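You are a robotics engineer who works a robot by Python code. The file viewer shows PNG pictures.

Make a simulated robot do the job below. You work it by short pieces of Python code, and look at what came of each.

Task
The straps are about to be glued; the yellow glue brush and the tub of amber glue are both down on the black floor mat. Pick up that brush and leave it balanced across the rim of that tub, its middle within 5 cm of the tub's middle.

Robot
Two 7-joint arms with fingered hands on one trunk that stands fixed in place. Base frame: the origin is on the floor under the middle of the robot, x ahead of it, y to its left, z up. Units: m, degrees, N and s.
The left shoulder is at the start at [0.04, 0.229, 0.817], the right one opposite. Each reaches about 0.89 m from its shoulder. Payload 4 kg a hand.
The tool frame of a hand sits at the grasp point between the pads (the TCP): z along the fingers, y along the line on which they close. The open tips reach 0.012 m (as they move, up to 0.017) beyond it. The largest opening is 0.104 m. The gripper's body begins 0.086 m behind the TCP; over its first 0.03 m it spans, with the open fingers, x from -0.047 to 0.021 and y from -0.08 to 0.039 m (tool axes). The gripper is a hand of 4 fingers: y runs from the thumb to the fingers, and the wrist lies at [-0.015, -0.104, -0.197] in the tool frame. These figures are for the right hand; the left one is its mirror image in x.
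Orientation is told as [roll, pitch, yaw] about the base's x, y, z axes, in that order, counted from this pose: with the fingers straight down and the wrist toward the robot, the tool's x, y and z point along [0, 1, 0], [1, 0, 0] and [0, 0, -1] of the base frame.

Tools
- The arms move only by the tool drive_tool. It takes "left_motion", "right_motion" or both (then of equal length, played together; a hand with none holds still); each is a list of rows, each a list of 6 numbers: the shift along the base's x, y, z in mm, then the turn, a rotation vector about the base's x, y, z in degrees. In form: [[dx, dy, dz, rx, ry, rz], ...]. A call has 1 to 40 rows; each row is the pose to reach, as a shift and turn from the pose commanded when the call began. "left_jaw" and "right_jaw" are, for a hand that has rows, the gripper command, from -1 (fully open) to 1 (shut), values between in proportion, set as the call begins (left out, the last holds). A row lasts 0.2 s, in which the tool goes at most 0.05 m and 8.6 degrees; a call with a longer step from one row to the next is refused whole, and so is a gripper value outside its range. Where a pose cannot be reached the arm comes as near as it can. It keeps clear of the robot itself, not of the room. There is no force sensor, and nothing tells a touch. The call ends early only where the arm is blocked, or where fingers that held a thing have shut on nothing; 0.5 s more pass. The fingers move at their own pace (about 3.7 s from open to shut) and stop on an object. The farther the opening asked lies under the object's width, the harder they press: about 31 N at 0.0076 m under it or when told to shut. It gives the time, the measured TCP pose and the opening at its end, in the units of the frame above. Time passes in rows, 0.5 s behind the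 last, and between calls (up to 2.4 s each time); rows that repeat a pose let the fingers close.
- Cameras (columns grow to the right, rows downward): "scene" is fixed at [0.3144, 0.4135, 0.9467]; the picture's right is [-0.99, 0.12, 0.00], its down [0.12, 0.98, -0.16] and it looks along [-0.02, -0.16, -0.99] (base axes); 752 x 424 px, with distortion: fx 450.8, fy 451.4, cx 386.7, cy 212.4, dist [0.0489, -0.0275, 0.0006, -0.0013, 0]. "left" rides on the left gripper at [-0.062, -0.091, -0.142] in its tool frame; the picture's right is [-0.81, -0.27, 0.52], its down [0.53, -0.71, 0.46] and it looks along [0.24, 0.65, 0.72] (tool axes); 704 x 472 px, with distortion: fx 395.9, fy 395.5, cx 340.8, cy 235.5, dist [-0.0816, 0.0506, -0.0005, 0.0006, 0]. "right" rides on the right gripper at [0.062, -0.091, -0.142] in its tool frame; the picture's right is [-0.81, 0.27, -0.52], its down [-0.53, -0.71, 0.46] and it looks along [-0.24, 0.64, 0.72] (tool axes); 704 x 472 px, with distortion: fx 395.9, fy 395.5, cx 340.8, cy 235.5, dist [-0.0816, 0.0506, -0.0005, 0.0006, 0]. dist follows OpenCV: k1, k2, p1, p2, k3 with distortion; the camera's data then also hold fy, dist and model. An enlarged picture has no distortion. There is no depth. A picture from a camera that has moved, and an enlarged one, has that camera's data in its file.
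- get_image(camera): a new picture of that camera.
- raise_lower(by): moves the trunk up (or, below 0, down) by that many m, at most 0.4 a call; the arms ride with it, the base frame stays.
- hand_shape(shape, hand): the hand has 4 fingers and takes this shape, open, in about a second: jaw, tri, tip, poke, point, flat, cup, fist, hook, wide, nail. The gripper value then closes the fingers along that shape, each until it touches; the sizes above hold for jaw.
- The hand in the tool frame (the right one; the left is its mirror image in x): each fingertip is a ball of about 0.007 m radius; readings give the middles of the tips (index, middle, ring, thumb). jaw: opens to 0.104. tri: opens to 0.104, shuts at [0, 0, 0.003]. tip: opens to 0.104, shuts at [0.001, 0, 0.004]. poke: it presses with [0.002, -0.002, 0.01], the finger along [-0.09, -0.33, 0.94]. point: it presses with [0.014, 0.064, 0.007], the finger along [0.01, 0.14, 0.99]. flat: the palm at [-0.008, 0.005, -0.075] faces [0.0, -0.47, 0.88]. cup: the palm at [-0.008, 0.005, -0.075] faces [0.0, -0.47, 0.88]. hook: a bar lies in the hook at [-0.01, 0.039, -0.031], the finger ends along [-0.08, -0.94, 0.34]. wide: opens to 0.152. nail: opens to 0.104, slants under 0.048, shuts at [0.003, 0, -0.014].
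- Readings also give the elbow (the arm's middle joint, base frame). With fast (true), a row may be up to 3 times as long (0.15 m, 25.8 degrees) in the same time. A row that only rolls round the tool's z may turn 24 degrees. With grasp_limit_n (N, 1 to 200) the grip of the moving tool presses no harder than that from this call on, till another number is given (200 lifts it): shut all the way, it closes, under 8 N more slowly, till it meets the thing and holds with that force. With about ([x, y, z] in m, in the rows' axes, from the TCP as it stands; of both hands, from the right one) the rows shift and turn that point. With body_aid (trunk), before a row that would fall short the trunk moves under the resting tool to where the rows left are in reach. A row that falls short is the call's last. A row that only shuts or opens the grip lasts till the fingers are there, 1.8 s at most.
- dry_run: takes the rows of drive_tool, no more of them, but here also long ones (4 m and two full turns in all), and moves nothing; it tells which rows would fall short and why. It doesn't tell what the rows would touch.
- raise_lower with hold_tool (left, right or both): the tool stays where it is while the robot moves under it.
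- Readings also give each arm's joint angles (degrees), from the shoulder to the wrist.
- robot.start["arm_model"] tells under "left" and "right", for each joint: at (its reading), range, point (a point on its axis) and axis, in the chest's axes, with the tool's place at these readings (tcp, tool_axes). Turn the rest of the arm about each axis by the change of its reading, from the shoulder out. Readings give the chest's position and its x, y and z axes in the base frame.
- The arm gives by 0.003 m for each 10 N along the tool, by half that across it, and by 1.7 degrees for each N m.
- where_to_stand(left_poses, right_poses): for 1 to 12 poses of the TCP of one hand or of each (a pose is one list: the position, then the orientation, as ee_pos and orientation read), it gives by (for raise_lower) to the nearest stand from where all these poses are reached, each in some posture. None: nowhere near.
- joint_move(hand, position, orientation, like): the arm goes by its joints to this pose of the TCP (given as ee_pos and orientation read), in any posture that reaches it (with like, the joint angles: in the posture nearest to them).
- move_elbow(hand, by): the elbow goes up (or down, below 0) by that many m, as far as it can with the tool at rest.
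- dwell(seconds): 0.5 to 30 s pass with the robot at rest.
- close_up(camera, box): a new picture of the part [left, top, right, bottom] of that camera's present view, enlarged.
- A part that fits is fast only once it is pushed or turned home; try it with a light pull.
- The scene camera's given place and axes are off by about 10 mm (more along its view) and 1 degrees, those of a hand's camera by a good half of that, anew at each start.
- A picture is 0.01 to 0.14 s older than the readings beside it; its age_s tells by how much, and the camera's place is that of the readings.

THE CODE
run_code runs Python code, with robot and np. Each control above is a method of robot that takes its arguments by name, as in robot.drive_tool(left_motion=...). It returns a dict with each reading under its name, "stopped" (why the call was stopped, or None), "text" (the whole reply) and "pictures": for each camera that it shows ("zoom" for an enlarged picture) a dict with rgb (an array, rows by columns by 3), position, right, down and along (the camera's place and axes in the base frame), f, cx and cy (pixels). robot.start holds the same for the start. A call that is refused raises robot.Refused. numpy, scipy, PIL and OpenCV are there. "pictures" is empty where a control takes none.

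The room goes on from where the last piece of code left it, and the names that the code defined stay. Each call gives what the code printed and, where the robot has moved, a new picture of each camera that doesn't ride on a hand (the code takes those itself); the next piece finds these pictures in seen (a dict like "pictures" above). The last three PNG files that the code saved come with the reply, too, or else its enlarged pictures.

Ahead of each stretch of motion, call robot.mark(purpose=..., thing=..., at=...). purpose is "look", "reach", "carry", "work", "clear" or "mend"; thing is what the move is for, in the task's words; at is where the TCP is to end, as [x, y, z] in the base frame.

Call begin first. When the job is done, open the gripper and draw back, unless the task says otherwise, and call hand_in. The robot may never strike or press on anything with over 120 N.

Request:
begin()

```text
The code runs in /workdir/runs/start0.
time: 0.0
left_ee_pos: [0.253, 0.286, 0.1808]
left_orientation: [0.1, 0.0, -0.1]
left_width: 0.1037
left_shape: jaw
left_fingertips: [[-0.0055, 0.058, 0.0036], [0.011, 0.059, 0.0033], [0.0276, 0.0603, -0.0006], [0.0008, -0.0594, 0.0013]]
left_joint angles: [-36.1, 19.2, -4.3, 103.1, 2.8, -28.3, 17.4]
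left_elbow: [-0.1282, 0.3397, 0.5374]
right_ee_pos: [0.491, 0.0242, 0.2847]
right_orientation: [0.2, 0.1, 0.0]
right_width: 0.1036
right_shape: jaw
right_fingertips: [[0.006, 0.0582, 0.0029], [-0.0109, 0.0579, 0.0032], [-0.0276, 0.0588, -0.0004], [0.0001, -0.0593, 0.0019]]
right_joint angles: [26.8, 8.5, -63.1, 83.9, -6.3, -71.8, 65.1]
right_elbow: [0.2079, -0.2536, 0.5159]
trunk travel left (down, up): [-0.023, 0.484]
chest position: [0.0114, -0.0059, 0.819]
chest axes: [[0.9999, 0.0001, -0.0131], [0.0, 1.0, 0.0071], [0.0131, -0.0071, 0.9999]]
at 0 s; pictures: scene
```

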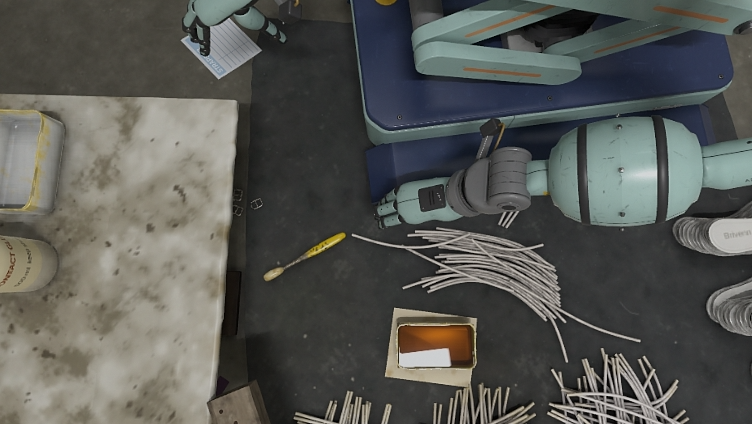

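```python
from PIL import Image
print({k:v for k,v in robot.start.items() if k not in ('pictures','text')})
p=robot.start['pictures']['scene']
print({k:v for k,v in p.items() if k!='rgb'})
z1=robot.close_up(camera='scene',box=[245,205,365,295])['pictures']['zoom']
z2=robot.close_up(camera='scene',box=[370,295,500,395])['pictures']['zoom']
l0=robot.get_image(camera='left')['pictures']['left']
for n,z in [('z1',z1),('z2',z2),('l0',l0)]:
    Image.fromarray(z['rgb']).save(n+'.png'); print({k:v for k,v in z.items() if k!='rgb'},z['rgb'].shape)
```

```text
{'stopped': None, 'time': 0.0, 'left_ee_pos': [0.253, 0.286, 0.1808], 'left_orientation': [0.1, 0.0, -0.1], 'left_width': 0.1037, 'left_shape': 'jaw', 'left_fingertips': [[-0.0055, 0.058, 0.0036], [0.011, 0.059, 0.0033], [0.0276, 0.0603, -0.0006], [0.0008, -0.0594, 0.0013]], 'left_joint angles': [-36.1, 19.2, -4.3, 103.1, 2.8, -28.3, 17.4], 'left_elbow': [-0.1282, 0.3397, 0.5374], 'right_ee_pos': [0.491, 0.0242, 0.2847], 'right_orientation': [0.2, 0.1, 0.0], 'right_width': 0.1036, 'right_shape': 'jaw', 'right_fingertips': [[0.006, 0.0582, 0.0029], [-0.0109, 0.0579, 0.0032], [-0.0276, 0.0588, -0.0004], [0.0001, -0.0593, 0.0019]], 'right_joint angles': [26.8, 8.5, -63.1, 83.9, -6.3, -71.8, 65.1], 'right_elbow': [0.2079, -0.2536, 0.5159], 'trunk travel left (down, up)': [-0.023, 0.484], 'chest position': [0.0114, -0.0059, 0.819], 'chest axes': [[0.9999, 0.0001, -0.0131], [0.0, 1.0, 0.0071], [0.0131, -0.0071, 0.9999]], 'arm_model': {'left': {'at': [-36.13, 19.16, -4.35, 103.08, 2.78, -28.27, 17.37], 'range': [[-66.0, 170.0], [-23.0, 147.0], [-147.0, 147.0], [2.0, 144.0], [-164.0, 164.0], [-115.0, 115.0], [-172.0, 172.0]], 'point': [[0.0293, 0.1637, -0.0019], [0.0294, 0.2347, -0.0024], [-0.0272, 0.2681, -0.0823], [-0.1348, 0.3436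, -0.2867], [-0.0545, 0.3378, -0.3548], [0.1389, 0.3063, -0.4421], [0.1731, 0.3057, -0.4851]], 'axis': [[-0.0001, -1.0, 0.0071], [0.8153, -0.0042, -0.579], [0.5469, -0.3228, 0.7724], [-0.2514, -0.9434, -0.2162], [-0.9016, 0.147, 0.4069], [-0.2341, -0.9567, -0.1729], [-0.6217, 0.0105, 0.7832]], 'slides': [False, False, False, False, False, False, False], 'tcp': [0.2483, 0.2887, -0.6364], 'tool_axes': [[0.0002, 0.9999, -0.0132], [0.9997, 0.0001, 0.0251], [0.0251, -0.0132, -0.9996]]}, 'right': {'at': [26.84, 8.48, -63.05, 83.88, -6.3, -71.78, 65.07], 'range': [[-66.0, 170.0], [-23.0, 147.0], [-147.0, 147.0], [2.0, 144.0], [-164.0, 164.0], [-115.0, 115.0], [-172.0, 172.0]], 'point': [[0.0293, -0.1521, 0.0003], [0.0293, -0.2231, 0.0008], [0.0767, -0.239, -0.0896], [0.2012, -0.2492, -0.2981], [0.2649, -0.1698, -0.3256], [0.3741, 0.0148, -0.3271], [0.4083, 0.0143, -0.3701]], 'axis': [[-0.0001, -1.0, 0.0071], [-0.8863, -0.0032, -0.4631], [0.458, -0.1538, -0.8755], [0.7591, -0.4449, 0.4752], [0.5088, 0.8608, -0.0068], [0.7099, -0.4151, 0.5689], [0.6216, -0.0104, -0.7832]], 'slides': [False, False, False, False, False, False, False], 'tcp': [0.4834, 0.0273, -0.5218], 'tool_axes': [[0.001, 0.9999, -0.0126], [0.9997, -0.0007, 0.025], [0.025, -0.0126, -0.9996]]}}}
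{'position': array([0.3144, 0.4135, 0.9467]), 'right': array([-0.9928,  0.1198,  0.    ]), 'down': array([ 0.1182,  0.9795, -0.163 ]), 'along': array([-0.0195, -0.1619, -0.9866]), 'f': 450.8, 'cx': 386.7, 'cy': 212.4, 'fy': 451.4, 'dist': array([ 0.0489, -0.0275,  0.0006, -0.0013,  0.    ]), 'model': 'radial', 'age_s': 0.098}
{'position': array([0.3144, 0.4135, 0.9467]), 'right': array([-0.9928,  0.1198,  0.    ]), 'down': array([ 0.1182,  0.9795, -0.163 ]), 'along': array([-0.0195, -0.1619, -0.9866]), 'f': 2113.9, 'cx': 756.8, 'cy': 34.6, 'age_s': 0.098} (421, 752, 3)
{'position': array([0.3144, 0.4135, 0.9467]), 'right': array([-0.9928,  0.1198,  0.    ]), 'down': array([ 0.1182,  0.9795, -0.163 ]), 'along': array([-0.0195, -0.1619, -0.9866]), 'f': 1919.0, 'cx': 171.1, 'cy': -349.7, 'age_s': 0.098} (421, 752, 3)
{'position': array([0.1629, 0.2233, 0.3221]), 'right': array([-0.2751, -0.8104, -0.5173]), 'down': array([-0.7136,  0.5328, -0.4551]), 'along': array([ 0.6443,  0.2439, -0.7248]), 'f': 395.9, 'cx': 340.8, 'cy': 235.5, 'fy': 395.5, 'dist': array([-0.0816,  0.0506, -0.0005,  0.0006,  0.    ]), 'model': 'radial', 'age_s': 0.044} (472, 704, 3)
at 0 s; pictures: z1.png, z2.png, l0.png
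```

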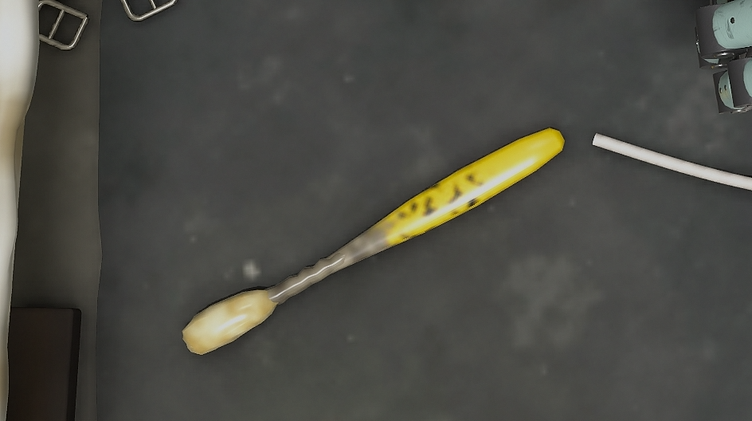

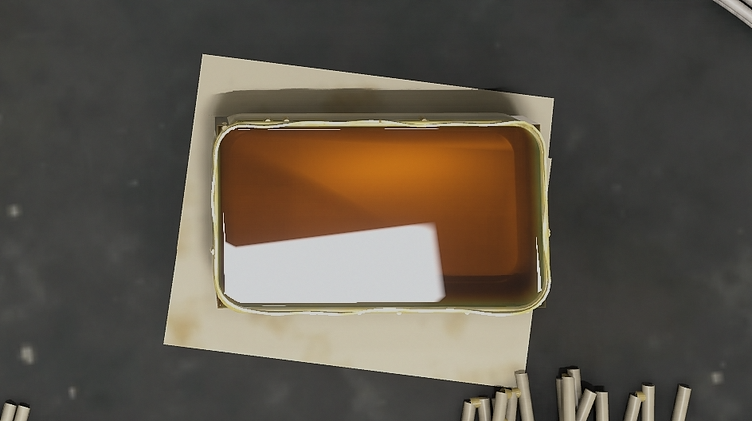

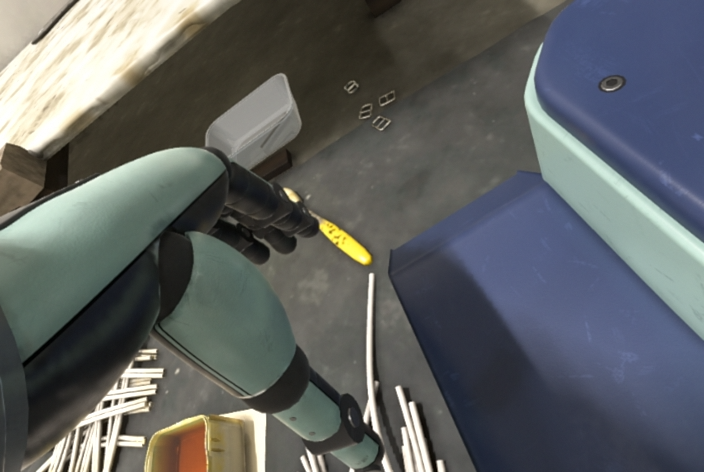

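```python
import cv2
def ray(p,u,v):
    fx=p['f']; fy=p.get('fy',fx)
    if 'dist' in p and p['dist'] is not None:
        K=np.array([[fx,0,p['cx']],[0,fy,p['cy']],[0,0,1]])
        x,y=cv2.undistortPoints(np.array([[[u,v]]],float),K,np.array(p['dist']))[0,0]
    else:
        x=(u-p['cx'])/fx;y=(v-p['cy'])/fy
    d=np.array(p['along'])+x*np.array(p['right'])+y*np.array(p['down'])
    return np.array(p['position']),d/np.linalg.norm(d)
def onz(p,u,v,z):
    o,d=ray(p,u,v); return o+d*(z-o[2])/d[2]
def proj(p,P):
    P=np.atleast_2d(P)-np.array(p['position'])
    X=np.stack([P@p['right'],P@p['down'],P@p['along']],1)
    fx=p['f']; fy=p.get('fy',fx)
    K=np.array([[fx,0,p['cx']],[0,fy,p['cy']],[0,0,1]])
    return cv2.projectPoints(X,np.zeros(3),np.zeros(3),K,np.array(p.get('dist',np.zeros(5))))[0][:,0]
def tri(rays):
    A=np.zeros((3,3));b=np.zeros(3)
    for o,d in rays:
        M=np.eye(3)-np.outer(d,d);A+=M;b+=M@o
    P=np.linalg.solve(A,b)
    return P,[float(np.linalg.norm(np.cross(P-o,d))) for o,d in rays]
np.set_printoptions(precision=4,suppress=True)
print('handle end',onz(z1,563,137,0.01),'head end',onz(z1,186,342,0.01), 'yellow start',onz(z1,385,233,.01))
print(tri([ray(z1,563,137),ray(l0,370,263)]))
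print('strap',tri([ray(z1,594,139),ray(l0,371.5,274)]))
print('buckle',tri([ray(p,256,204),ray(l0,381.5,123)]))
for z in (0,0.05,0.08):
    print(z,[onz(z2,u,v,z) for u,v in [(214,122),(548,122),(548,312),(214,312)]])
r0=robot.get_image(camera='right')['pictures']['right']
Image.fromarray(r0['rgb']).save('r0.png')
lz1=robot.close_up(camera='left',box=[265,170,405,290])['pictures']['zoom']
lz2=robot.close_up(camera='left',box=[130,385,290,472])['pictures']['zoom']
Image.fromarray(lz1['rgb']).save('lz1.png');Image.fromarray(lz2['rgb']).save('lz2.png')
```

```text
handle end [0.3872 0.2954 0.01  ] head end [0.5608 0.3655 0.01  ] yellow start [0.4698 0.3284 0.01  ]
(array([0.383 , 0.302 , 0.0226]), [0.005859928354160731, 0.005859928354160746])
strap (array([0.3695, 0.3044, 0.0251]), [0.005528850222209317, 0.005528850222209262])
buckle (array([0.564 , 0.2182, 0.0092]), [0.009316134282037317, 0.009316134282037281])
0 [array([0.3027, 0.4887, 0.    ]), array([0.1434, 0.5079, 0.    ]), array([0.1567, 0.5945, 0.    ]), array([0.3135, 0.5756, 0.    ])]
0.05 [array([0.3034, 0.4847, 0.05  ]), array([0.1524, 0.5029, 0.05  ]), array([0.165 , 0.5849, 0.05  ]), array([0.3136, 0.567 , 0.05  ])]
0.08 [array([0.3037, 0.4823, 0.08  ]), array([0.1579, 0.4999, 0.08  ]), array([0.17  , 0.5792, 0.08  ]), array([0.3136, 0.5619, 0.08  ])]
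at 0 s; pictures: r0.png, lz1.png, lz2.png
```

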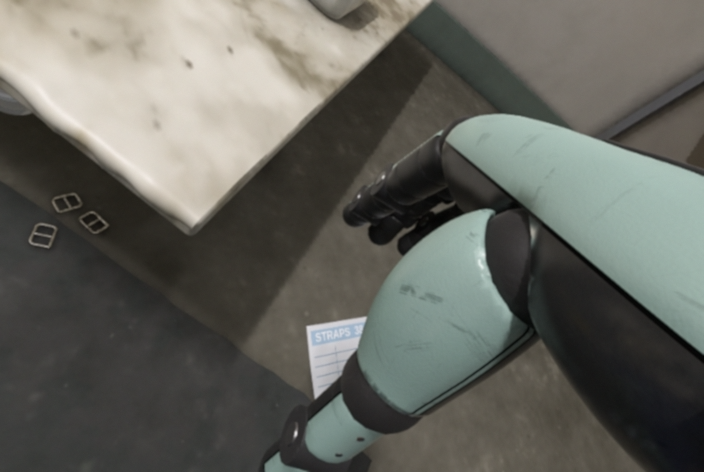

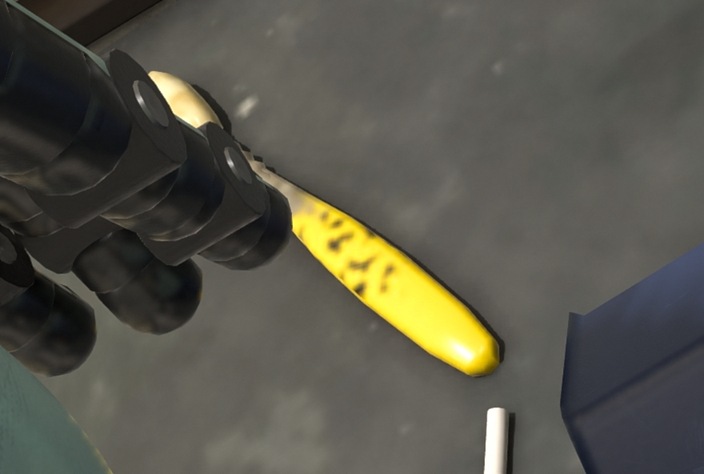

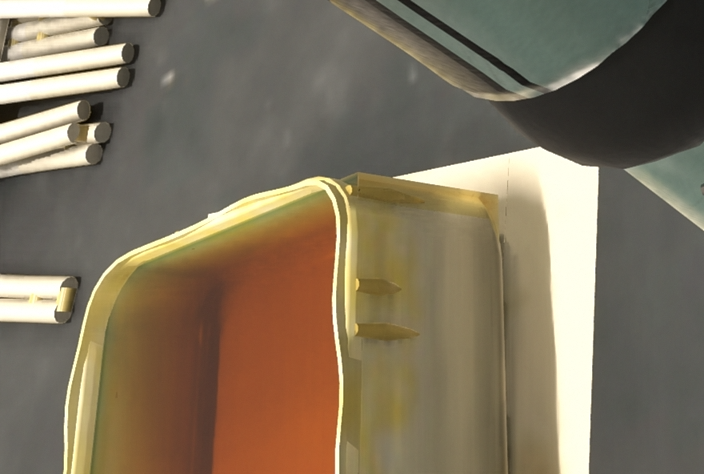

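```python
print('table corner',tri([ray(p,238,101),ray(r0,192,228)]))
print('buckle',tri([ray(p,256,204),ray(r0,42,236)]),tri([ray(l0,381.5,123),ray(r0,42,236)]))
for z in (0.1,0.15,0.2): print(z,[onz(p,u,v,z) for u,v in [(238,101),(228,260),(217,390)]])
print('base corner',onz(l0,390,250,0.05),onz(l0,390,272,0.08),onz(p,371,200,0.08))
print('paper corner',tri([ray(z2,203,54),ray(l0,267,407)]))
print('tub corner',tri([ray(z2,216,117),ray(lz2,358,174)]))
print(robot.where_to_stand(left_poses=[[0.45,0.322,0.10,0,0,-68],[0.45,0.322,0.012,0,0,-68],[0.236,0.52,0.13,0,0,-7],[0.236,0.52,0.07,0,0,-7]]))
d=robot.dry_run(left_motion=[[197,36,-80,0,0,-68],[197,36,-168,0,0,-68],[197,36,-80,0,0,-68],[-17,234,-50,0,0,-7],[-17,234,-110,0,0,-7]])
print(d['text'])
a=robot.close_up(camera='scene',box=[200,170,440,330])['pictures']['zoom']
b=robot.close_up(camera='scene',box=[290,220,360,265])['pictures']['zoom']
Image.fromarray(a['rgb']).save('a.png');Image.fromarray(b['rgb']).save('b.png')
```

```text
table corner (array([0.5103, 0.0958, 0.2558]), [0.006301468708750256, 0.0063014687087503485])
buckle (array([0.5526, 0.217 , 0.0397]), [0.005815572358019187, 0.005815572358019264]) (array([0.5574, 0.2271, 0.0106]), [0.0002674199527427076, 0.0002674199527428352])
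0.1 [array([0.5615, 0.0191, 0.1   ]), array([0.601 , 0.3281, 0.1   ]), array([0.6328, 0.5537, 0.1   ])]
0.15 [array([0.5469, 0.0424, 0.15  ]), array([0.5841, 0.3331, 0.15  ]), array([0.614 , 0.5454, 0.15  ])]
0.2 [array([0.5323, 0.0657, 0.2   ]), array([0.5672, 0.3382, 0.2   ]), array([0.5952, 0.5371, 0.2   ])]
base corner [0.36   0.2782 0.05  ] [0.3214 0.2793 0.08  ] [0.3248 0.2432 0.08  ]
paper corner (array([0.3038, 0.4558, 0.0176]), [0.0005516641530255794, 0.0005516641530255941])
tub corner (array([0.3016, 0.482 , 0.0637]), [0.0008525294819643751, 0.0008525294819644389])
{'stopped': None, 'text': 'by: None', 'by': None, 'pictures': {}}
left hand would fall short: row 1, 2, 3 (row 1: the arm is stretched; short by 0.012 m and 4.0 degrees; another posture of the arm reaches the last pose; with body_aid the robot looks for a place from which the rows are in reach)
left fingertips at the last pose, as now bent (base frame): [[0.293, 0.507, 0.067], [0.296, 0.524, 0.066], [0.299, 0.541, 0.07], [0.177, 0.528, 0.068]]
at 0 s; pictures: scene, a.png, b.png
```

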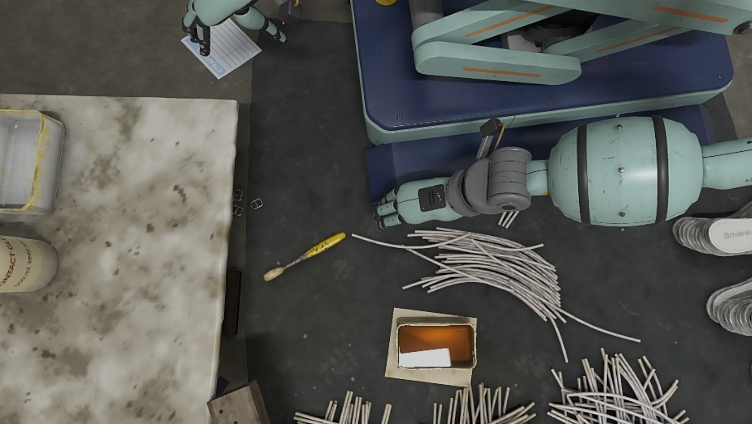

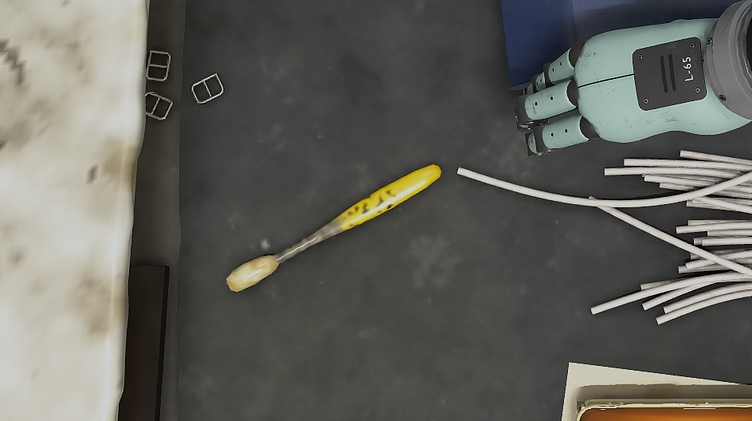

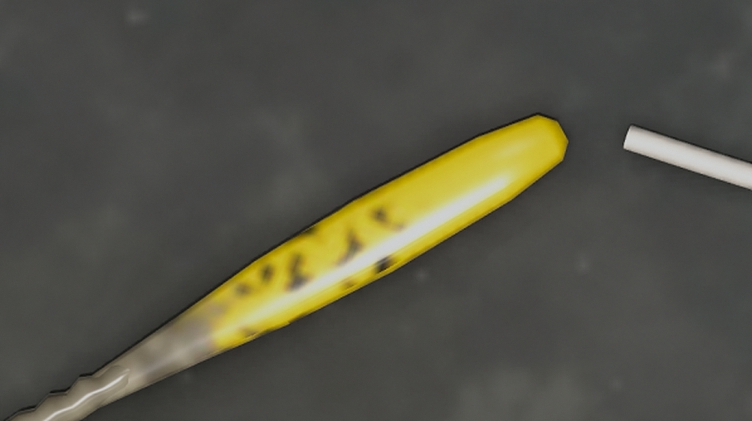

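```python
from scipy.spatial.transform import Rotation as Rot
from scipy.optimize import least_squares
import time
M=robot.start['arm_model']['left']
R0=np.array([[0,1,0],[1,0,0],[0,0,-1.]]).T
def Rof(o): return Rot.from_euler('xyz',o,degrees=True).as_matrix()@R0
def oof(R): return Rot.from_matrix(R@R0.T).as_euler('xyz',degrees=True)
CP=np.array(robot.start['chest position']);CA=np.array(robot.start['chest axes']).T
def fk(q,dz=0,full=False):
    R=np.eye(3);t=np.zeros(3);pts=[]
    for i in range(7):
        a=np.array(M['axis'][i]);a/=np.linalg.norm(a);pt=np.array(M['point'][i])
        pts.append(R@pt+t)
        Ri=Rot.from_rotvec(a*np.radians(q[i]-M['at'][i])).as_matrix()
        t=t+R@(pt-Ri@pt);R=R@Ri
    c=CP+[0,0,dz]
    P=c+CA@(R@np.array(M['tcp'])+t);T=CA@R@np.array(M['tool_axes']).T
    if full: return P,T,np.array([c+CA@x for x in pts])
    return P,T
print(fk(M['at']))
for e in (2,8,15,20,25,30,40):
    q=list(M['at']);q[3]=e
    P,T,pts=fk(q,full=True);print(e,np.linalg.norm(pts[5]-pts[1]),T.T@(pts[5]-P),pts[1])
he=np.array([0.387,0.298,0.012]);ang=np.radians(22);u=np.array([np.cos(ang),np.sin(ang),0]);n=np.array([u[1],-u[0],0])
def G(yawoff,lean,roll):
    Rz=Rot.from_euler('z',np.degrees(ang)-90+yawoff,degrees=True).as_matrix()@R0
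    return Rz@Rot.from_euler('x',roll,degrees=True).as_matrix()@Rot.from_euler('y',lean,degrees=True).as_matrix()
w=np.array([0.015,-0.104,-0.197]);S=pts[1]+[0,0,-0.023]
for s in (0.02,0.035,0.05,0.065):
  for yo in (0,10,20):
    print(s,yo,[(roll,min((round(float(np.linalg.norm(he+s*u+G(yo,l,roll)@w-S)),3),l) for l in range(-45,46,3))) for roll in (-5,0,5,10,15)])
t=time.time();print(robot.where_to_stand(left_poses=[list(he+0.035*u)+list(oof(G(10,27,10)))]),time.time()-t)
```

```text
(array([0.2513, 0.2873, 0.1815]), array([[ 0.    ,  0.9999,  0.012 ],
       [ 1.    ,  0.    , -0.0061],
       [-0.0061,  0.012 , -0.9999]]))
2 0.6610009712027257 [ 0.015  -0.1045 -0.1972] [0.0408 0.2288 0.8179]
8 0.662681143921016 [ 0.015  -0.1045 -0.1972] [0.0408 0.2288 0.8179]
15 0.6623499584322038 [ 0.015  -0.1045 -0.1972] [0.0408 0.2288 0.8179]
20 0.6606030619666536 [ 0.015  -0.1045 -0.1972] [0.0408 0.2288 0.8179]
25 0.6576010635111292 [ 0.015  -0.1045 -0.1972] [0.0408 0.2288 0.8179]
30 0.6533497059916294 [ 0.015  -0.1045 -0.1972] [0.0408 0.2288 0.8179]
40 0.6411338412482283 [ 0.015  -0.1045 -0.1972] [0.0408 0.2288 0.8179]
0.02 0 [(-5, (0.678, 27)), (0, (0.668, 27)), (5, (0.66, 27)), (10, (0.653, 30)), (15, (0.648, 30))]
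0.02 10 [(-5, (0.669, 27)), (0, (0.661, 24)), (5, (0.654, 24)), (10, (0.649, 27)), (15, (0.645, 30))]
0.02 20 [(-5, (0.662, 24)), (0, (0.654, 27)), (5, (0.649, 24)), (10, (0.646, 24)), (15, (0.644, 27))]
0.035 0 [(-5, (0.684, 30)), (0, (0.675, 27)), (5, (0.666, 30)), (10, (0.66, 27)), (15, (0.655, 30))]
0.035 10 [(-5, (0.675, 27)), (0, (0.667, 27)), (5, (0.66, 27)), (10, (0.655, 27)), (15, (0.652, 27))]
0.035 20 [(-5, (0.668, 24)), (0, (0.66, 27)), (5, (0.655, 27)), (10, (0.652, 27)), (15, (0.65, 30))]
0.05 0 [(-5, (0.691, 30)), (0, (0.681, 30)), (5, (0.673, 30)), (10, (0.667, 27)), (15, (0.662, 30))]
0.05 10 [(-5, (0.681, 30)), (0, (0.673, 30)), (5, (0.666, 30)), (10, (0.662, 27)), (15, (0.658, 33))]
0.05 20 [(-5, (0.674, 24)), (0, (0.667, 27)), (5, (0.662, 27)), (10, (0.658, 30)), (15, (0.657, 30))]
0.065 0 [(-5, (0.698, 30)), (0, (0.688, 30)), (5, (0.68, 30)), (10, (0.673, 33)), (15, (0.669, 30))]
0.065 10 [(-5, (0.688, 27)), (0, (0.68, 27)), (5, (0.673, 30)), (10, (0.668, 33)), (15, (0.665, 33))]
0.065 20 [(-5, (0.68, 27)), (0, (0.673, 30)), (5, (0.668, 30)), (10, (0.665, 30)), (15, (0.664, 30))]
{'stopped': None, 'text': 'by: None', 'by': None, 'pictures': {}} 0.04438519477844238
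at 0 s; pictures: scene
```

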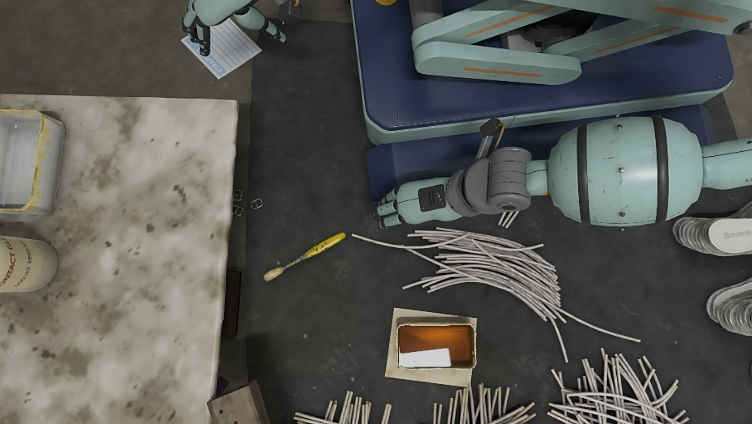

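```python
P0=np.array(robot.start['left_ee_pos']);Rs=Rof(robot.start['left_orientation'])
def row(P,R,Pf=None,Rf=None):
    Pf=P0 if Pf is None else Pf;Rf=Rs if Rf is None else Rf
    return [float(x) for x in list((np.array(P)-Pf)*1000)+list(Rot.from_matrix(R@Rf.T).as_rotvec(degrees=True))]
S0=pts[1]
for (yo,l,ro) in [(10,27,10),(0,27,0),(90,0,0)]:
  R=G(yo,l,ro);print(yo,l,ro,oof(R))
  for dz in (0.06,0.04,0.03,0.02,0.01,0.0,-0.01):
    P=he+0.035*u+[0,0,dz]
    print(dz,round(np.linalg.norm(P+R@w-S0),4),round(np.linalg.norm(P+R@w-S),4),robot.where_to_stand(left_poses=[list(P)+list(oof(R))])['by'],robot.dry_run(left_motion=[row(P,R)])['text'].split('\n')[0])
```

```text
10 27 10 [ 27.  10. -58.]
0.06 0.6225 0.6024 0.0 left hand would fall short: row 1 (row 1: the arm would meet the robot's body; short by 0.167 m and 56.0 degrees; another posture of the arm reaches the last pose; with body_aid the robot looks for a place from which the rows are in reach)
0.04 0.6402 0.6199 None left hand would fall short: row 1 (row 1: the arm would meet the robot's body; short by 0.177 m and 56.0 degrees; another posture of the arm reaches the last pose; with body_aid the robot looks for a place from which the rows are in reach)
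0.03 0.6491 0.6287 None left hand would fall short: row 1 (row 1: the arm would meet the robot's body; short by 0.183 m and 56.0 degrees; another posture of the arm reaches the last pose; with body_aid the robot looks for a place from which the rows are in reach)
0.02 0.658 0.6375 None left hand would fall short: row 1 (row 1: the arm would meet the robot's body; short by 0.188 m and 56.0 degrees; another posture of the arm reaches the last pose; with body_aid the robot looks for a place from which the rows are in reach)
0.01 0.667 0.6464 None left hand would fall short: row 1 (row 1: the arm would meet the robot's body; short by 0.195 m and 56.0 degrees; no clear posture reaches the last pose from here; with body_aid the robot looks for a place from which the rows are in reach)
0.0 0.676 0.6553 None left hand would fall short: row 1 (row 1: the arm would meet the robot's body; short by 0.202 m and 57.0 degrees; no clear posture reaches the last pose from here; with body_aid the robot looks for a place from which the rows are in reach)
-0.01 0.685 0.6643 None left hand would fall short: row 1 (row 1: the arm would meet the robot's body; short by 0.208 m and 57.0 degrees; no clear posture reaches the last pose from here; with body_aid the robot looks for a place from which the rows are in reach)
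0 27 0 [ 27.   0. -68.]
0.06 0.6423 0.6223 None left hand would fall short: row 1 (row 1: the arm would meet the robot's body; short by 0.168 m and 60.0 degrees; another posture of the arm reaches the last pose; with body_aid the robot looks for a place from which the rows are in reach)
0.04 0.66 0.6397 None left hand would fall short: row 1 (row 1: the arm would meet the robot's body; short by 0.179 m and 61.0 degrees; another posture of the arm reaches the last pose; with body_aid the robot looks for a place from which the rows are in reach)
0.03 0.6688 0.6485 None left hand would fall short: row 1 (row 1: the arm would meet the robot's body; short by 0.185 m and 61.0 degrees; no clear posture reaches the last pose from here; with body_aid the robot looks for a place from which the rows are in reach)
0.02 0.6777 0.6573 None left hand would fall short: row 1 (row 1: the arm would meet the robot's body; short by 0.19 m and 61.0 degrees; no clear posture reaches the last pose from here; with body_aid the robot looks for a place from which the rows are in reach)
0.01 0.6866 0.6662 None left hand would fall short: row 1 (row 1: the arm would meet the robot's body; short by 0.197 m and 61.0 degrees; no clear posture reaches the last pose from here; with body_aid the robot looks for a place from which the rows are in reach)
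0.0 0.6956 0.675 None left hand would fall short: row 1 (row 1: the arm would meet the robot's body; short by 0.203 m and 61.0 degrees; no clear posture reaches the last pose from here; with body_aid the robot looks for a place from which the rows are in reach)
-0.01 0.7046 0.684 None left hand would fall short: row 1 (row 1: the arm would meet the robot's body; short by 0.209 m and 61.0 degrees; no clear posture reaches the last pose from here; with body_aid the robot looks for a place from which the rows are in reach)
90 0 0 [ 0.  0. 22.]
0.06 0.6173 0.597 0.0 every row is in reach
0.04 0.6352 0.6146 None left hand would fall short: row 1 (row 1: the arm would meet the robot's body; short by 0.023 m and 2.0 degrees; another posture of the arm reaches the last pose; with body_aid the robot looks for a place from which the rows are in reach)
0.03 0.6441 0.6235 None left hand would fall short: row 1 (row 1: the arm would meet the robot's body; short by 0.037 m and 4.0 degrees; no clear posture reaches the last pose from here; with body_aid the robot looks for a place from which the rows are in reach)
0.02 0.6531 0.6325 None left hand would fall short: row 1 (row 1: the arm would meet the robot's body; short by 0.052 m and 5.0 degrees; no clear posture reaches the last pose from here; with body_aid the robot looks for a place from which the rows are in reach)
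0.01 0.6622 0.6414 None left hand would fall short: row 1 (row 1: the arm would meet the robot's body; short by 0.063 m and 6.0 degrees; no clear posture reaches the last pose from here; with body_aid the robot looks for a place from which the rows are in reach)
0.0 0.6712 0.6504 None left hand would fall short: row 1 (row 1: the arm would meet the robot's body; short by 0.075 m and 7.0 degrees; no clear posture reaches the last pose from here; with body_aid the robot looks for a place from which the rows are in reach)
-0.01 0.6803 0.6595 None left hand would fall short: row 1 (row 1: the arm would meet the robot's body; short by 0.086 m and 7.0 degrees; no clear posture reaches the last pose from here; with body_aid the robot looks for a place from which the rows are in reach)
at 0 s; pictures: scene
```

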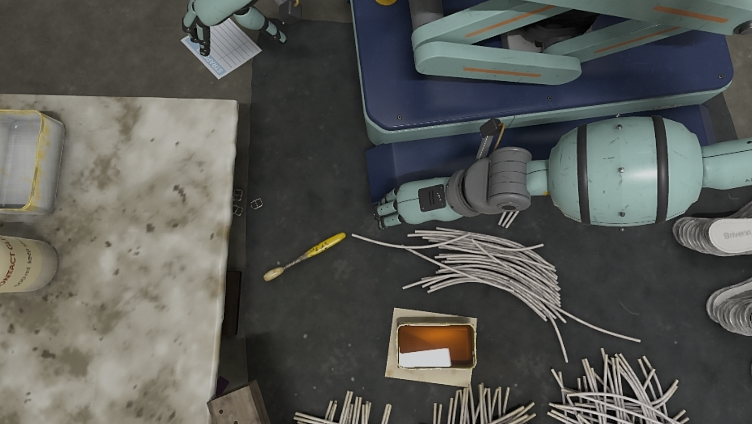

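```python
def zoom(cam,box,name=None):
    z=robot.close_up(camera=cam,box=box)['pictures']['zoom']
    if name: Image.fromarray(z['rgb']).save(name+'.png')
    return z
print('bolt',tri([ray(p,399,117),ray(l0,612,83)]))
print('step inner corner',tri([ray(p,366,150),ray(l0,520,171)]))
print('step outer corner',tri([ray(a,508,90),ray(lz1,570,313)]))
zs=zoom('scene',[170,0,300,85],'zs');zl=zoom('left',[320,65,420,140],'zl');zr=zoom('right',[15,180,125,260],'zr')
Rr=Rof(robot.start['right_orientation']);Pr=np.array(robot.start['right_ee_pos'])
tr=Pr+np.array(robot.start['right_fingertips'])@Rr.T
tl=P0+np.array(robot.start['left_fingertips'])@Rs.T
print('right tips in zs',proj(zs,tr));print('right tips in r0',proj(r0,tr));print('left tips in lz1',proj(lz1,tl),'l0',proj(l0,tl));print('left tips in a',proj(a,tl))
```

```text
bolt (array([0.2611, 0.1392, 0.2014]), [0.011081828523456927, 0.011081828523456919])
step inner corner (array([0.3219, 0.1597, 0.1047]), [0.010159563288843442, 0.010159563288843427])
step outer corner (array([0.3229, 0.2616, 0.1063]), [0.005763087931562953, 0.00576308793156303])
right tips in zs [[243.402  293.2343]
 [241.7853 244.6593]
 [231.6867 190.8955]
 [610.0273 233.0495]]
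right tips in r0 [[357.6319 214.2071]
 [381.3947 231.4079]
 [408.6797 243.2099]
 [292.4022 440.8292]]
left tips in lz1 [[ 287.6233  191.0728]
 [ 191.2532  248.5799]
 [  81.517   291.6036]
 [ 529.3506 1119.9807]] l0 [[318.5463 218.3426]
 [294.0421 232.9752]
 [266.26   243.8931]
 [379.3705 450.0741]]
left tips in a [[530.5568 103.4617]
 [531.9439 128.2597]
 [532.8233 152.7337]
 [709.5911  91.4174]]
at 0 s; pictures: zs.png, zl.png, zr.png
```

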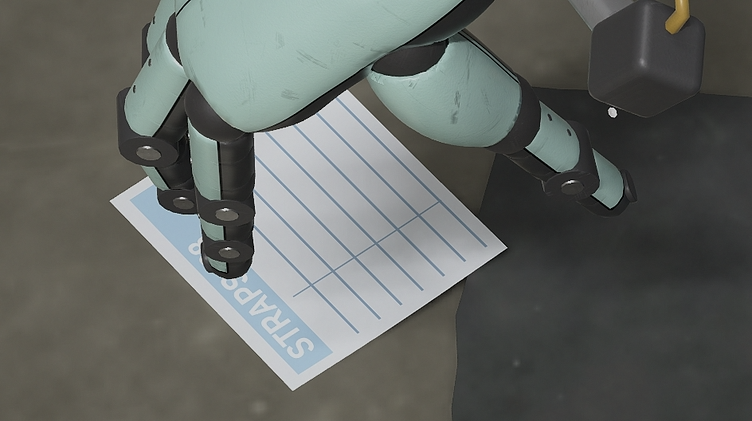

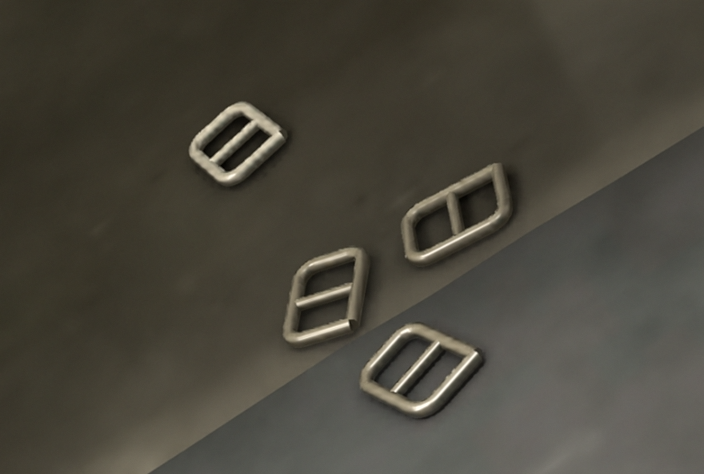

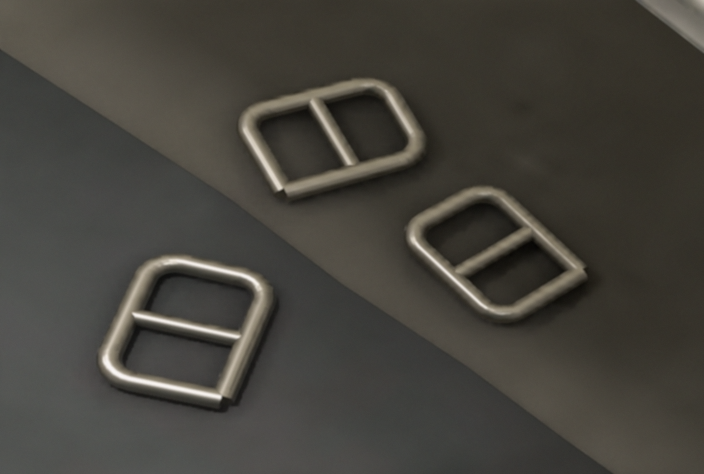

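```python
def corr(pic,c):
    B=np.array([pic['right'],pic['down'],pic['along']]).T
    B2=B@Rot.from_rotvec(c[:3]).as_matrix()
    q=dict(pic);q['right'],q['down'],q['along']=B2.T;q['position']=np.array(pic['position'])+B@c[3:]
    return q
# name: (z prior or None, sigma, [(cam,pic,u,v,sigma px in native)])
F={'A':(0.003,0.0015,[('l',zl,418,368,.7),('r',zr,186,327,.7),('s',a,207,88,.4)]),
'B':(0.002,0.001,[('l',zl,324,295,.7),('r',zr,334,133,.7),('s',a,159,106,.4)]),
'C':(0.002,0.001,[('l',zl,455,213,.7),('r',zr,495,252,.7),('s',a,158,66,.4)]),
'strap':(0.005,0.002,[('s',z1,594,139,.4),('l',lz1,497,410,.8)]),
'hend':(0.009,0.004,[('s',z1,563,137,.7),('l',lz1,490,365,2)]),
'sheet':(0.001,0.001,[('s',zs,293,390,.4),('r',r0,306,325,1)]),
'bolt':(None,0,[('s',p,399,117,.8),('l',l0,612,83,1.2)]),
'tubc':(None,0,[('s',z2,216,117,.5),('l',lz2,358,174,1)]),
's1':(0.008,0.008,[('l',l0,399,387,1.5),('s',a,605,171,.6)]),
's2':(0.008,0.008,[('l',l0,412,402,1.5),('s',a,624,161,.6)]),
's3':(0.008,0.008,[('l',l0,377,382,1.5),('s',a,590,198,.6)]),
's5':(0.008,0.008,[('l',l0,441,461,1.5),('s',a,681,153,.6)])}
KN=[('l',lz1,242,219,2,tl[0]),('l',lz1,151,284,2,tl[1]),('l',lz1,45,325,2,tl[2]),
('r',r0,354,214,2.5,tr[0]),('r',r0,380,233,2.5,tr[1]),('s',zs,228,255,1.5,tr[0]),('s',zs,606,195,1.5,tr[3])]
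def BA():
    names=list(F);x0=np.r_[np.zeros(18),np.concatenate([tri([ray(o[1],o[2],o[3]) for o in F[k][2]])[0] for k in names])]
    def res(x,v=False):
        C={'s':x[:6],'l':x[6:12],'r':x[12:18]};r=[]
        r+=list(C['s']/np.array([.015,.015,.015,.008,.008,.014]))
        for k in 'lr': r+=list(C[k]/np.array([.009,.009,.009,.005,.005,.007]))
        for i,k in enumerate(names):
            P=x[18+3*i:21+3*i];z,s,ob=F[k]
            if z is not None:r.append((P[2]-z)/s)
            e=[]
            for c,pic,uu,vv,sg in ob:
                e+=list((proj(corr(pic,C[c]),P)[0]-[uu,vv])/(sg*pic['f']/(450 if c=='s' else 396)))
            r+=e
            if v:print(k,P,np.round(e,1))
        for c,pic,uu,vv,sg,P in KN:
            e=(proj(corr(pic,C[c]),P)[0]-[uu,vv])/(sg*pic['f']/(450 if c=='s' else 396));r+=list(e)
            if v:print(c,np.round(e,1))
        return np.array(r)
    s=least_squares(res,x0,loss='soft_l1',x_scale=0.01);res(s.x,True)
    sd=np.sqrt(np.diag(np.linalg.inv(s.jac.T@s.jac)))
    C={'s':s.x[:6],'l':s.x[6:12],'r':s.x[12:18]};print(C,sd[:12]);return C,{k:s.x[18+3*i:21+3*i] for i,k in enumerate(names)}
C,PT=BA()
c1=corr(z1,C['s']);c2=corr(z2,C['s'])
print('handle end',onz(c1,563,137,0.009),'head end',onz(c1,186,342,0.009), 'yellow start',onz(c1,385,233,.009))
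print([onz(c2,uu,vv,PT['tubc'][2]) for uu,vv in [(214,122),(548,122),(548,312),(214,312)]])
```

```text
A [0.5679 0.2171 0.004 ] [-0.1  0.   0.8  0.   1.1  0.9]
B [0.61   0.2251 0.0019] [ 0.1 -0.  -0.8  0.4 -2.2 -0.4]
C [0.6065 0.1931 0.0016] [-0.2 -0.1  0.  -0.4  0.5 -0.4]
strap [0.3784 0.3053 0.0058] [-0.3  0.   0.2  0.3]
hend [0.3914 0.3027 0.0072] [ 0.1 -0.2 -0.4 -0. ]
sheet [ 0.6287 -0.0661  0.0011] [-0.1  0.3  0.2  0.3]
bolt [0.2636 0.1371 0.1959] [-0.   0.3  0.1 -0. ]
tubc [0.3068 0.4866 0.0537] [ 0.6  0.2  0.1 -0.5]
s1 [0.2649 0.3201 0.0115] [ 0.1  0.1 -0.1  0. ]
s2 [0.2494 0.3142 0.0123] [ 0.1  0.1 -0.1  0.1]
s3 [0.2789 0.3389 0.0071] [-0.1  0.2 -0.2 -0.2]
s5 [0.2041 0.3125 0.0069] [-0.1  0.2 -0.2 -0.2]
l [0.2 0.7]
l [ 0.  -0.5]
l [ 0.  -0.4]
r [-0.  -0.1]
r [-0.3 -0.3]
s [ 0.4 -0.2]
s [ 0.  -0.6]
{'s': array([-0.0114, -0.0074, -0.    ,  0.0021, -0.0016,  0.017 ]), 'l': array([ 0.0037,  0.0014,  0.0035,  0.0063, -0.0035, -0.0068]), 'r': array([-0.0025,  0.0104, -0.0065,  0.0004, -0.001 ,  0.0138])} [0.0069 0.0067 0.0056 0.0056 0.0058 0.0041 0.0063 0.0066 0.0069 0.0018
 0.0017 0.0029]
handle end [0.3914 0.3031 0.009 ] head end [0.5626 0.3721 0.009 ] yellow start [0.4728 0.3356 0.009 ]
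[array([0.3085, 0.4884, 0.0537]), array([0.161 , 0.5059, 0.0537]), array([0.173 , 0.5862, 0.0537]), array([0.3184, 0.569 , 0.0537])]
at 0 s; pictures: none, as the robot has not moved
```

```python
robot.mark(purpose='reach',thing='yellow glue brush',at=[0.425,0.317,0.012])
r=robot.raise_lower(by=-0.023);print(r['text'])
```

```text
time: 1.5
left_ee_pos: [0.2528, 0.2851, 0.1593]
left_orientation: [0.1, 0.0, -0.1]
left_width: 0.1037
left_shape: jaw
left_fingertips: [[-0.0055, 0.058, 0.0036], [0.011, 0.059, 0.0033], [0.0276, 0.0603, -0.0006], [0.0008, -0.0594, 0.0013]]
left_joint angles: [-36.1, 19.2, -4.4, 103.2, 2.7, -28.5, 17.4]
left_elbow: [-0.1288, 0.3383, 0.5116]
right_ee_pos: [0.4909, 0.0225, 0.2649]
right_orientation: [0.3, 0.1, -0.1]
right_width: 0.1036
right_shape: jaw
right_fingertips: [[0.006, 0.0582, 0.0029], [-0.0109, 0.0579, 0.0032], [-0.0276, 0.0588, -0.0004], [0.0001, -0.0593, 0.0019]]
right_joint angles: [26.8, 8.5, -62.9, 83.9, -6.3, -71.8, 64.9]
right_elbow: [0.2065, -0.2527, 0.4949]
trunk travel left (down, up): [0.0, 0.507]
chest position: [0.0115, -0.0062, 0.797]
chest axes: [[0.9999, 0.0001, -0.0131], [0.0, 1.0, 0.0071], [0.0131, -0.0071, 0.9999]]
at 2 s; pictures: scene
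```

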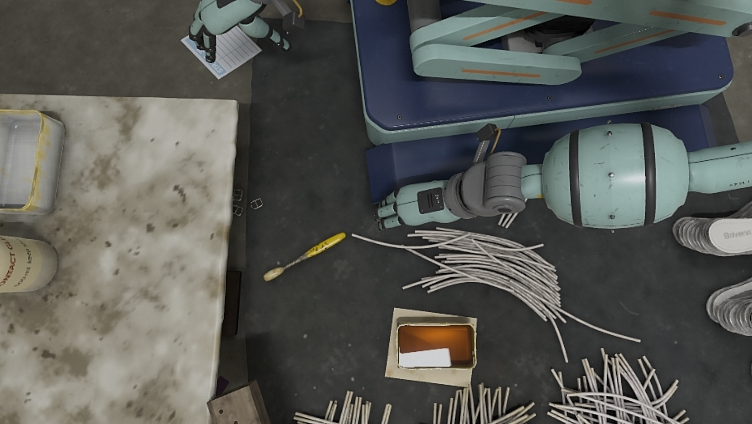

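```python
P0=np.array(r['left_ee_pos']);Rs=Rof(r['left_orientation']);CP=np.array(r['chest position'])
S=fk(r['left_joint angles'],full=True)[2][1];print(S)
he=np.array([0.391,0.303,0.012])
def dr(poses):
    t=robot.dry_run(left_motion=[row(P,R) for P,R in poses])['text'].split('\n')[0]
    return t.replace('left hand would fall short: ','').replace('; with body_aid the robot looks for a place from which the rows are in reach','')
t=time.time()
for s in (0.03,):
  for yo in (0,15,30):
    for l in (15,25):
      for ro in (5,15):
        R=G(yo,l,ro);P=he+s*u
        via=[([0.36,0.35,0.16],Rof([0,0,-15])),(P+[0.01,0.01,0.08],R),(P,R)]
        print(s,yo,l,ro,round(np.linalg.norm(P+R@w-S),4),'cam',P+R@[-0.062,-0.091,-0.142],dr(via))
print(time.time()-t)
```

```text
[0.0409 0.2285 0.7959]
0.03 0 15 5 0.677 cam [0.2992 0.3523 0.1406] row 3 (row 3: the arm is stretched; short by 0.019 m and 0.0 degrees; no clear posture reaches the last pose from here)
0.03 0 15 15 0.6664 cam [0.308  0.3305 0.1525] row 3 (row 3: the arm is stretched; short by 0.005 m and 0.0 degrees; no clear posture reaches the last pose from here)
0.03 0 25 5 0.6689 cam [0.2805 0.3465 0.122 ] row 3 (row 3: the arm is stretched; short by 0.009 m and 0.0 degrees; no clear posture reaches the last pose from here)
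0.03 0 25 15 0.6577 cam [0.2881 0.3276 0.1346] every row is in reach
0.03 15 15 5 0.6661 cam [0.2934 0.32   0.1406] row 3 (row 3: the arm is stretched; short by 0.007 m and 0.0 degrees; no clear posture reaches the last pose from here)
0.03 15 15 15 0.6607 cam [0.3076 0.3012 0.1525] every row is in reach
0.03 15 25 5 0.6592 cam [0.2768 0.3096 0.122 ] every row is in reach
0.03 15 25 15 0.653 cam [0.2891 0.2933 0.1346] every row is in reach
0.03 30 15 5 0.6578 cam [0.2962 0.2874 0.1406] every row is in reach
0.03 30 15 15 0.6571 cam [0.3148 0.2729 0.1525] row 3 (row 3: the arm would meet the robot's body; short by 0.017 m and 0.0 degrees; no clear posture reaches the last pose from here)
0.03 30 25 5 0.6533 cam [0.2829 0.273  0.122 ] row 3 (row 3: the arm would meet the robot's body; short by 0.019 m and 0.0 degrees; no clear posture reaches the last pose from here)
0.03 30 25 15 0.6517 cam [0.2989 0.2605 0.1346] row 3 (row 3: the arm would meet the robot's body; short by 0.065 m and 0.0 degrees; no clear posture reaches the last pose from here)
2.4657368659973145
at 2 s; pictures: scene
```

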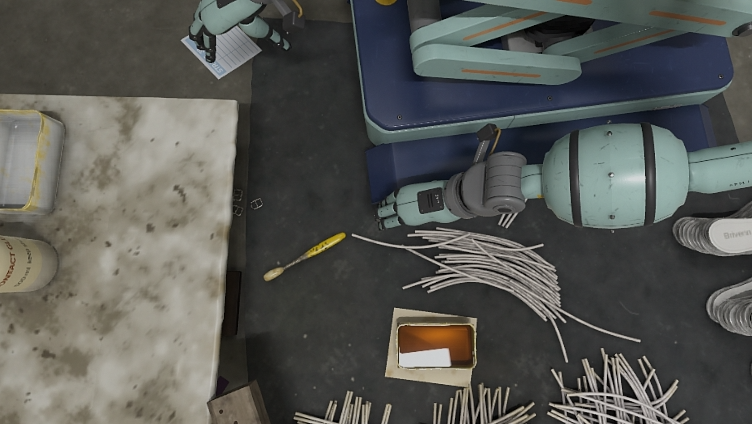

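```python
from math import comb
def cur(r): return np.array(r['left_ee_pos']),Rof(r['left_orientation'])
def bez(Pf,Rf,ctrl,n,ease=True):
    K=np.array([[0]*6]+[row(P,R,Pf,Rf) for P,R in ctrl],float);m=len(K)-1;rows=[]
    for i in range(1,n+1):
        t=i/n
        if ease:t=t*t*(3-2*t)
        rows.append([float(x) for x in sum(comb(m,j)*t**j*(1-t)**(m-j)*K[j] for j in range(m+1))])
    D=np.diff(np.array([[0]*6]+rows),axis=0)
    print('max step',np.linalg.norm(D[:,:3],axis=1).max().round(1),np.linalg.norm(D[:,3:],axis=1).max().round(1))
    return rows
for yo,l,ro in [(20,24,3),(20,22,3),(22,22,1),(18,24,4),(25,20,0)]:
    Rg=G(yo,l,ro);Pg=he+0.03*u
    Ph=Pg+[0,0.003,0.045]
    rows=bez(P0,Rs,[([0.33,0.36,0.17],Rof([0,0,-8])),(Pg+[0.0,0.02,0.13],Rg),(Ph,Rg)],16)
    print(yo,l,ro,np.linalg.norm(Pg+Rg@w-S).round(4),robot.dry_run(left_motion=rows+[row(Pg,Rg)])['text'])
```

```text
max step 20.8 7.1
20 24 3 0.6589 every row is in reach
left fingertips at the last pose, as now bent (base frame): [[0.454, 0.27, 0.003], [0.467, 0.28, 0.009], [0.478, 0.288, 0.019], [0.38, 0.36, 0.012]]
max step 20.8 6.9
20 22 3 0.6596 every row is in reach
left fingertips at the last pose, as now bent (base frame): [[0.454, 0.27, 0.003], [0.467, 0.28, 0.008], [0.478, 0.288, 0.018], [0.38, 0.36, 0.012]]
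max step 20.8 6.6
22 22 1 0.6606 every row is in reach
left fingertips at the last pose, as now bent (base frame): [[0.456, 0.271, 0.005], [0.468, 0.281, 0.011], [0.479, 0.29, 0.021], [0.378, 0.358, 0.01]]
max step 20.8 7.3
18 24 4 0.6589 every row is in reach
left fingertips at the last pose, as now bent (base frame): [[0.452, 0.269, 0.002], [0.466, 0.278, 0.008], [0.477, 0.286, 0.018], [0.381, 0.361, 0.013]]
max step 20.8 6.1
25 20 0 0.6609 every row is in reach
left fingertips at the last pose, as now bent (base frame): [[0.458, 0.273, 0.006], [0.47, 0.284, 0.011], [0.481, 0.294, 0.021], [0.376, 0.356, 0.009]]
at 2 s; pictures: scene
```

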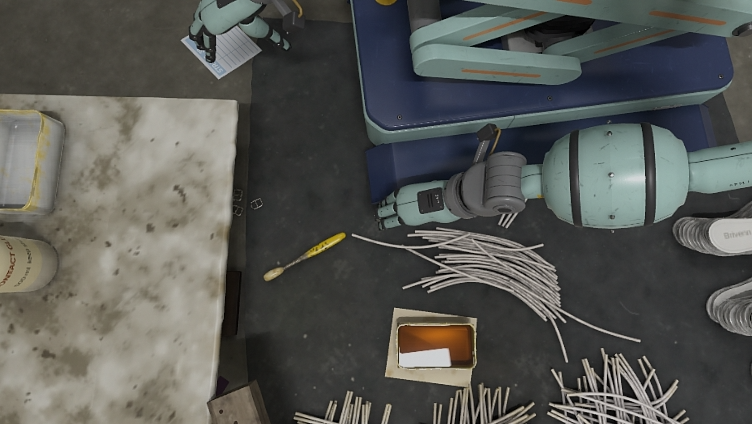

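```python
Rg=G(20,24,3);Pg=he+0.03*u;Ph=Pg+[0,0.003,0.045]
robot.mark(purpose='reach',thing='yellow glue brush',at=[float(x) for x in Pg])
r=robot.hand_shape(shape='tip',hand='left');print(r['left_fingertips'],r['left_width'])
P0,Rs=cur(r)
rows=bez(P0,Rs,[([0.33,0.36,0.17],Rof([0,0,-8])),(Pg+[0.0,0.02,0.13],Rg),(Ph,Rg)],16)
t=robot.dry_run(left_motion=rows+[row(Pg,Rg)])['text'];print(t)
if t.startswith('every'):
    r=robot.drive_tool(left_motion=rows,left_jaw=0.2);print(r['text'])
    l1=robot.get_image(camera='left')['pictures']['left'];Image.fromarray(l1['rgb']).save('l1.png');r1=r
```

```text
[[-0.0003, 0.0579, 0.0023], [0.0092, -0.0031, -0.0429], [0.0256, -0.0062, -0.0502], [0.0008, -0.0594, 0.0013]] 0.0976
max step 20.8 7.1
every row is in reach
left fingertips at the last pose, as now bent (base frame): [[0.458, 0.273, 0.006], [0.41, 0.31, 0.056], [0.417, 0.32, 0.069], [0.379, 0.361, 0.012]]
time: 6.2
left_ee_pos: [0.4206, 0.3188, 0.0582]
left_orientation: [23.7, 3.0, -47.9]
left_width: 0.0397
left_shape: tip
left_fingertips: [[-0.0002, 0.0277, 0.0046], [0.0087, -0.0034, -0.0467], [0.0246, -0.0067, -0.0553], [-0.0001, -0.0283, 0.003]]
left_joint angles: [10.2, 32.0, -52.0, 53.3, 18.5, -1.1, -12.9]
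left_elbow: [0.1133, 0.3898, 0.4953]
right_ee_pos: [0.491, 0.0224, 0.2649]
right_orientation: [0.3, 0.1, -0.1]
right_width: 0.1036
right_shape: jaw
right_fingertips: [[0.006, 0.0582, 0.0029], [-0.0109, 0.0579, 0.0032], [-0.0276, 0.0588, -0.0004], [0.0001, -0.0593, 0.0019]]
right_joint angles: [26.8, 8.5, -62.9, 84.0, -6.3, -71.8, 64.9]
right_elbow: [0.2065, -0.2527, 0.4949]
left joints allow a turn about the tool's z of: [90.0, -10.0]
trunk travel left (down, up): [0.0, 0.507]
chest position: [0.0117, -0.0062, 0.797]
chest axes: [[0.9999, 0.0001, -0.0133], [0.0, 1.0, 0.0071], [0.0133, -0.0071, 0.9999]]
at 6 s; pictures: scene, l1.png
```

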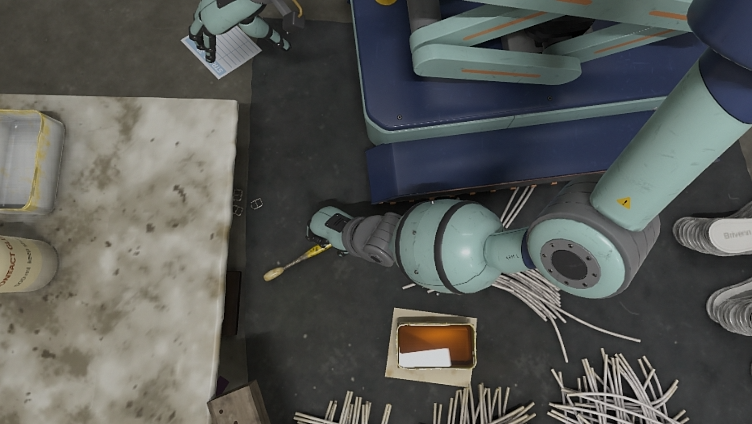

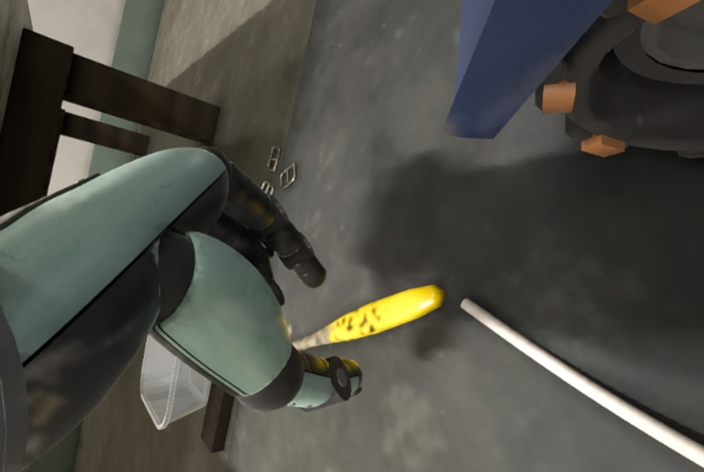

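```python
h1=zoom('left',[280,240,490,380],'h1');h2=zoom('left',[235,135,335,205],'h2')
t2=zoom('scene',[380,305,495,385],'t2')
print('pred hend',proj(corr(h1,C['l']),PT['hend']),'strap',proj(corr(h1,C['l']),PT['strap']),'A',proj(corr(h2,C['l']),PT['A']),'C',proj(corr(h2,C['l']),PT['C']))
P1,R1=cur(r);t1=P1+np.array(r['left_fingertips'])@R1.T
print('tips',t1,proj(corr(h1,C['l']),t1))
print('axis',proj(corr(h1,C['l']),np.array([he+s*u-[0,0,0.004] for s in (0,0.03,0.06,0.088)])))
```

```text
pred hend [[541.235 188.29 ]] strap [[621.5085 217.5286]] A [[378.9434 287.303 ]] C [[279.3338 165.2201]]
tips [[0.4402 0.2996 0.0525]
 [0.4119 0.3123 0.1046]
 [0.4185 0.3216 0.119 ]
 [0.4024 0.3406 0.0569]] [[ 106.5592  115.3645]
 [-148.1463  193.6986]
 [-307.4334  263.2883]
 [ 200.9451  450.1699]]
axis [[539.9445 190.4208]
 [394.1842 241.8909]
 [274.369  284.1994]
 [180.3072 317.414 ]]
at 6 s; pictures: h1.png, h2.png, t2.png
```

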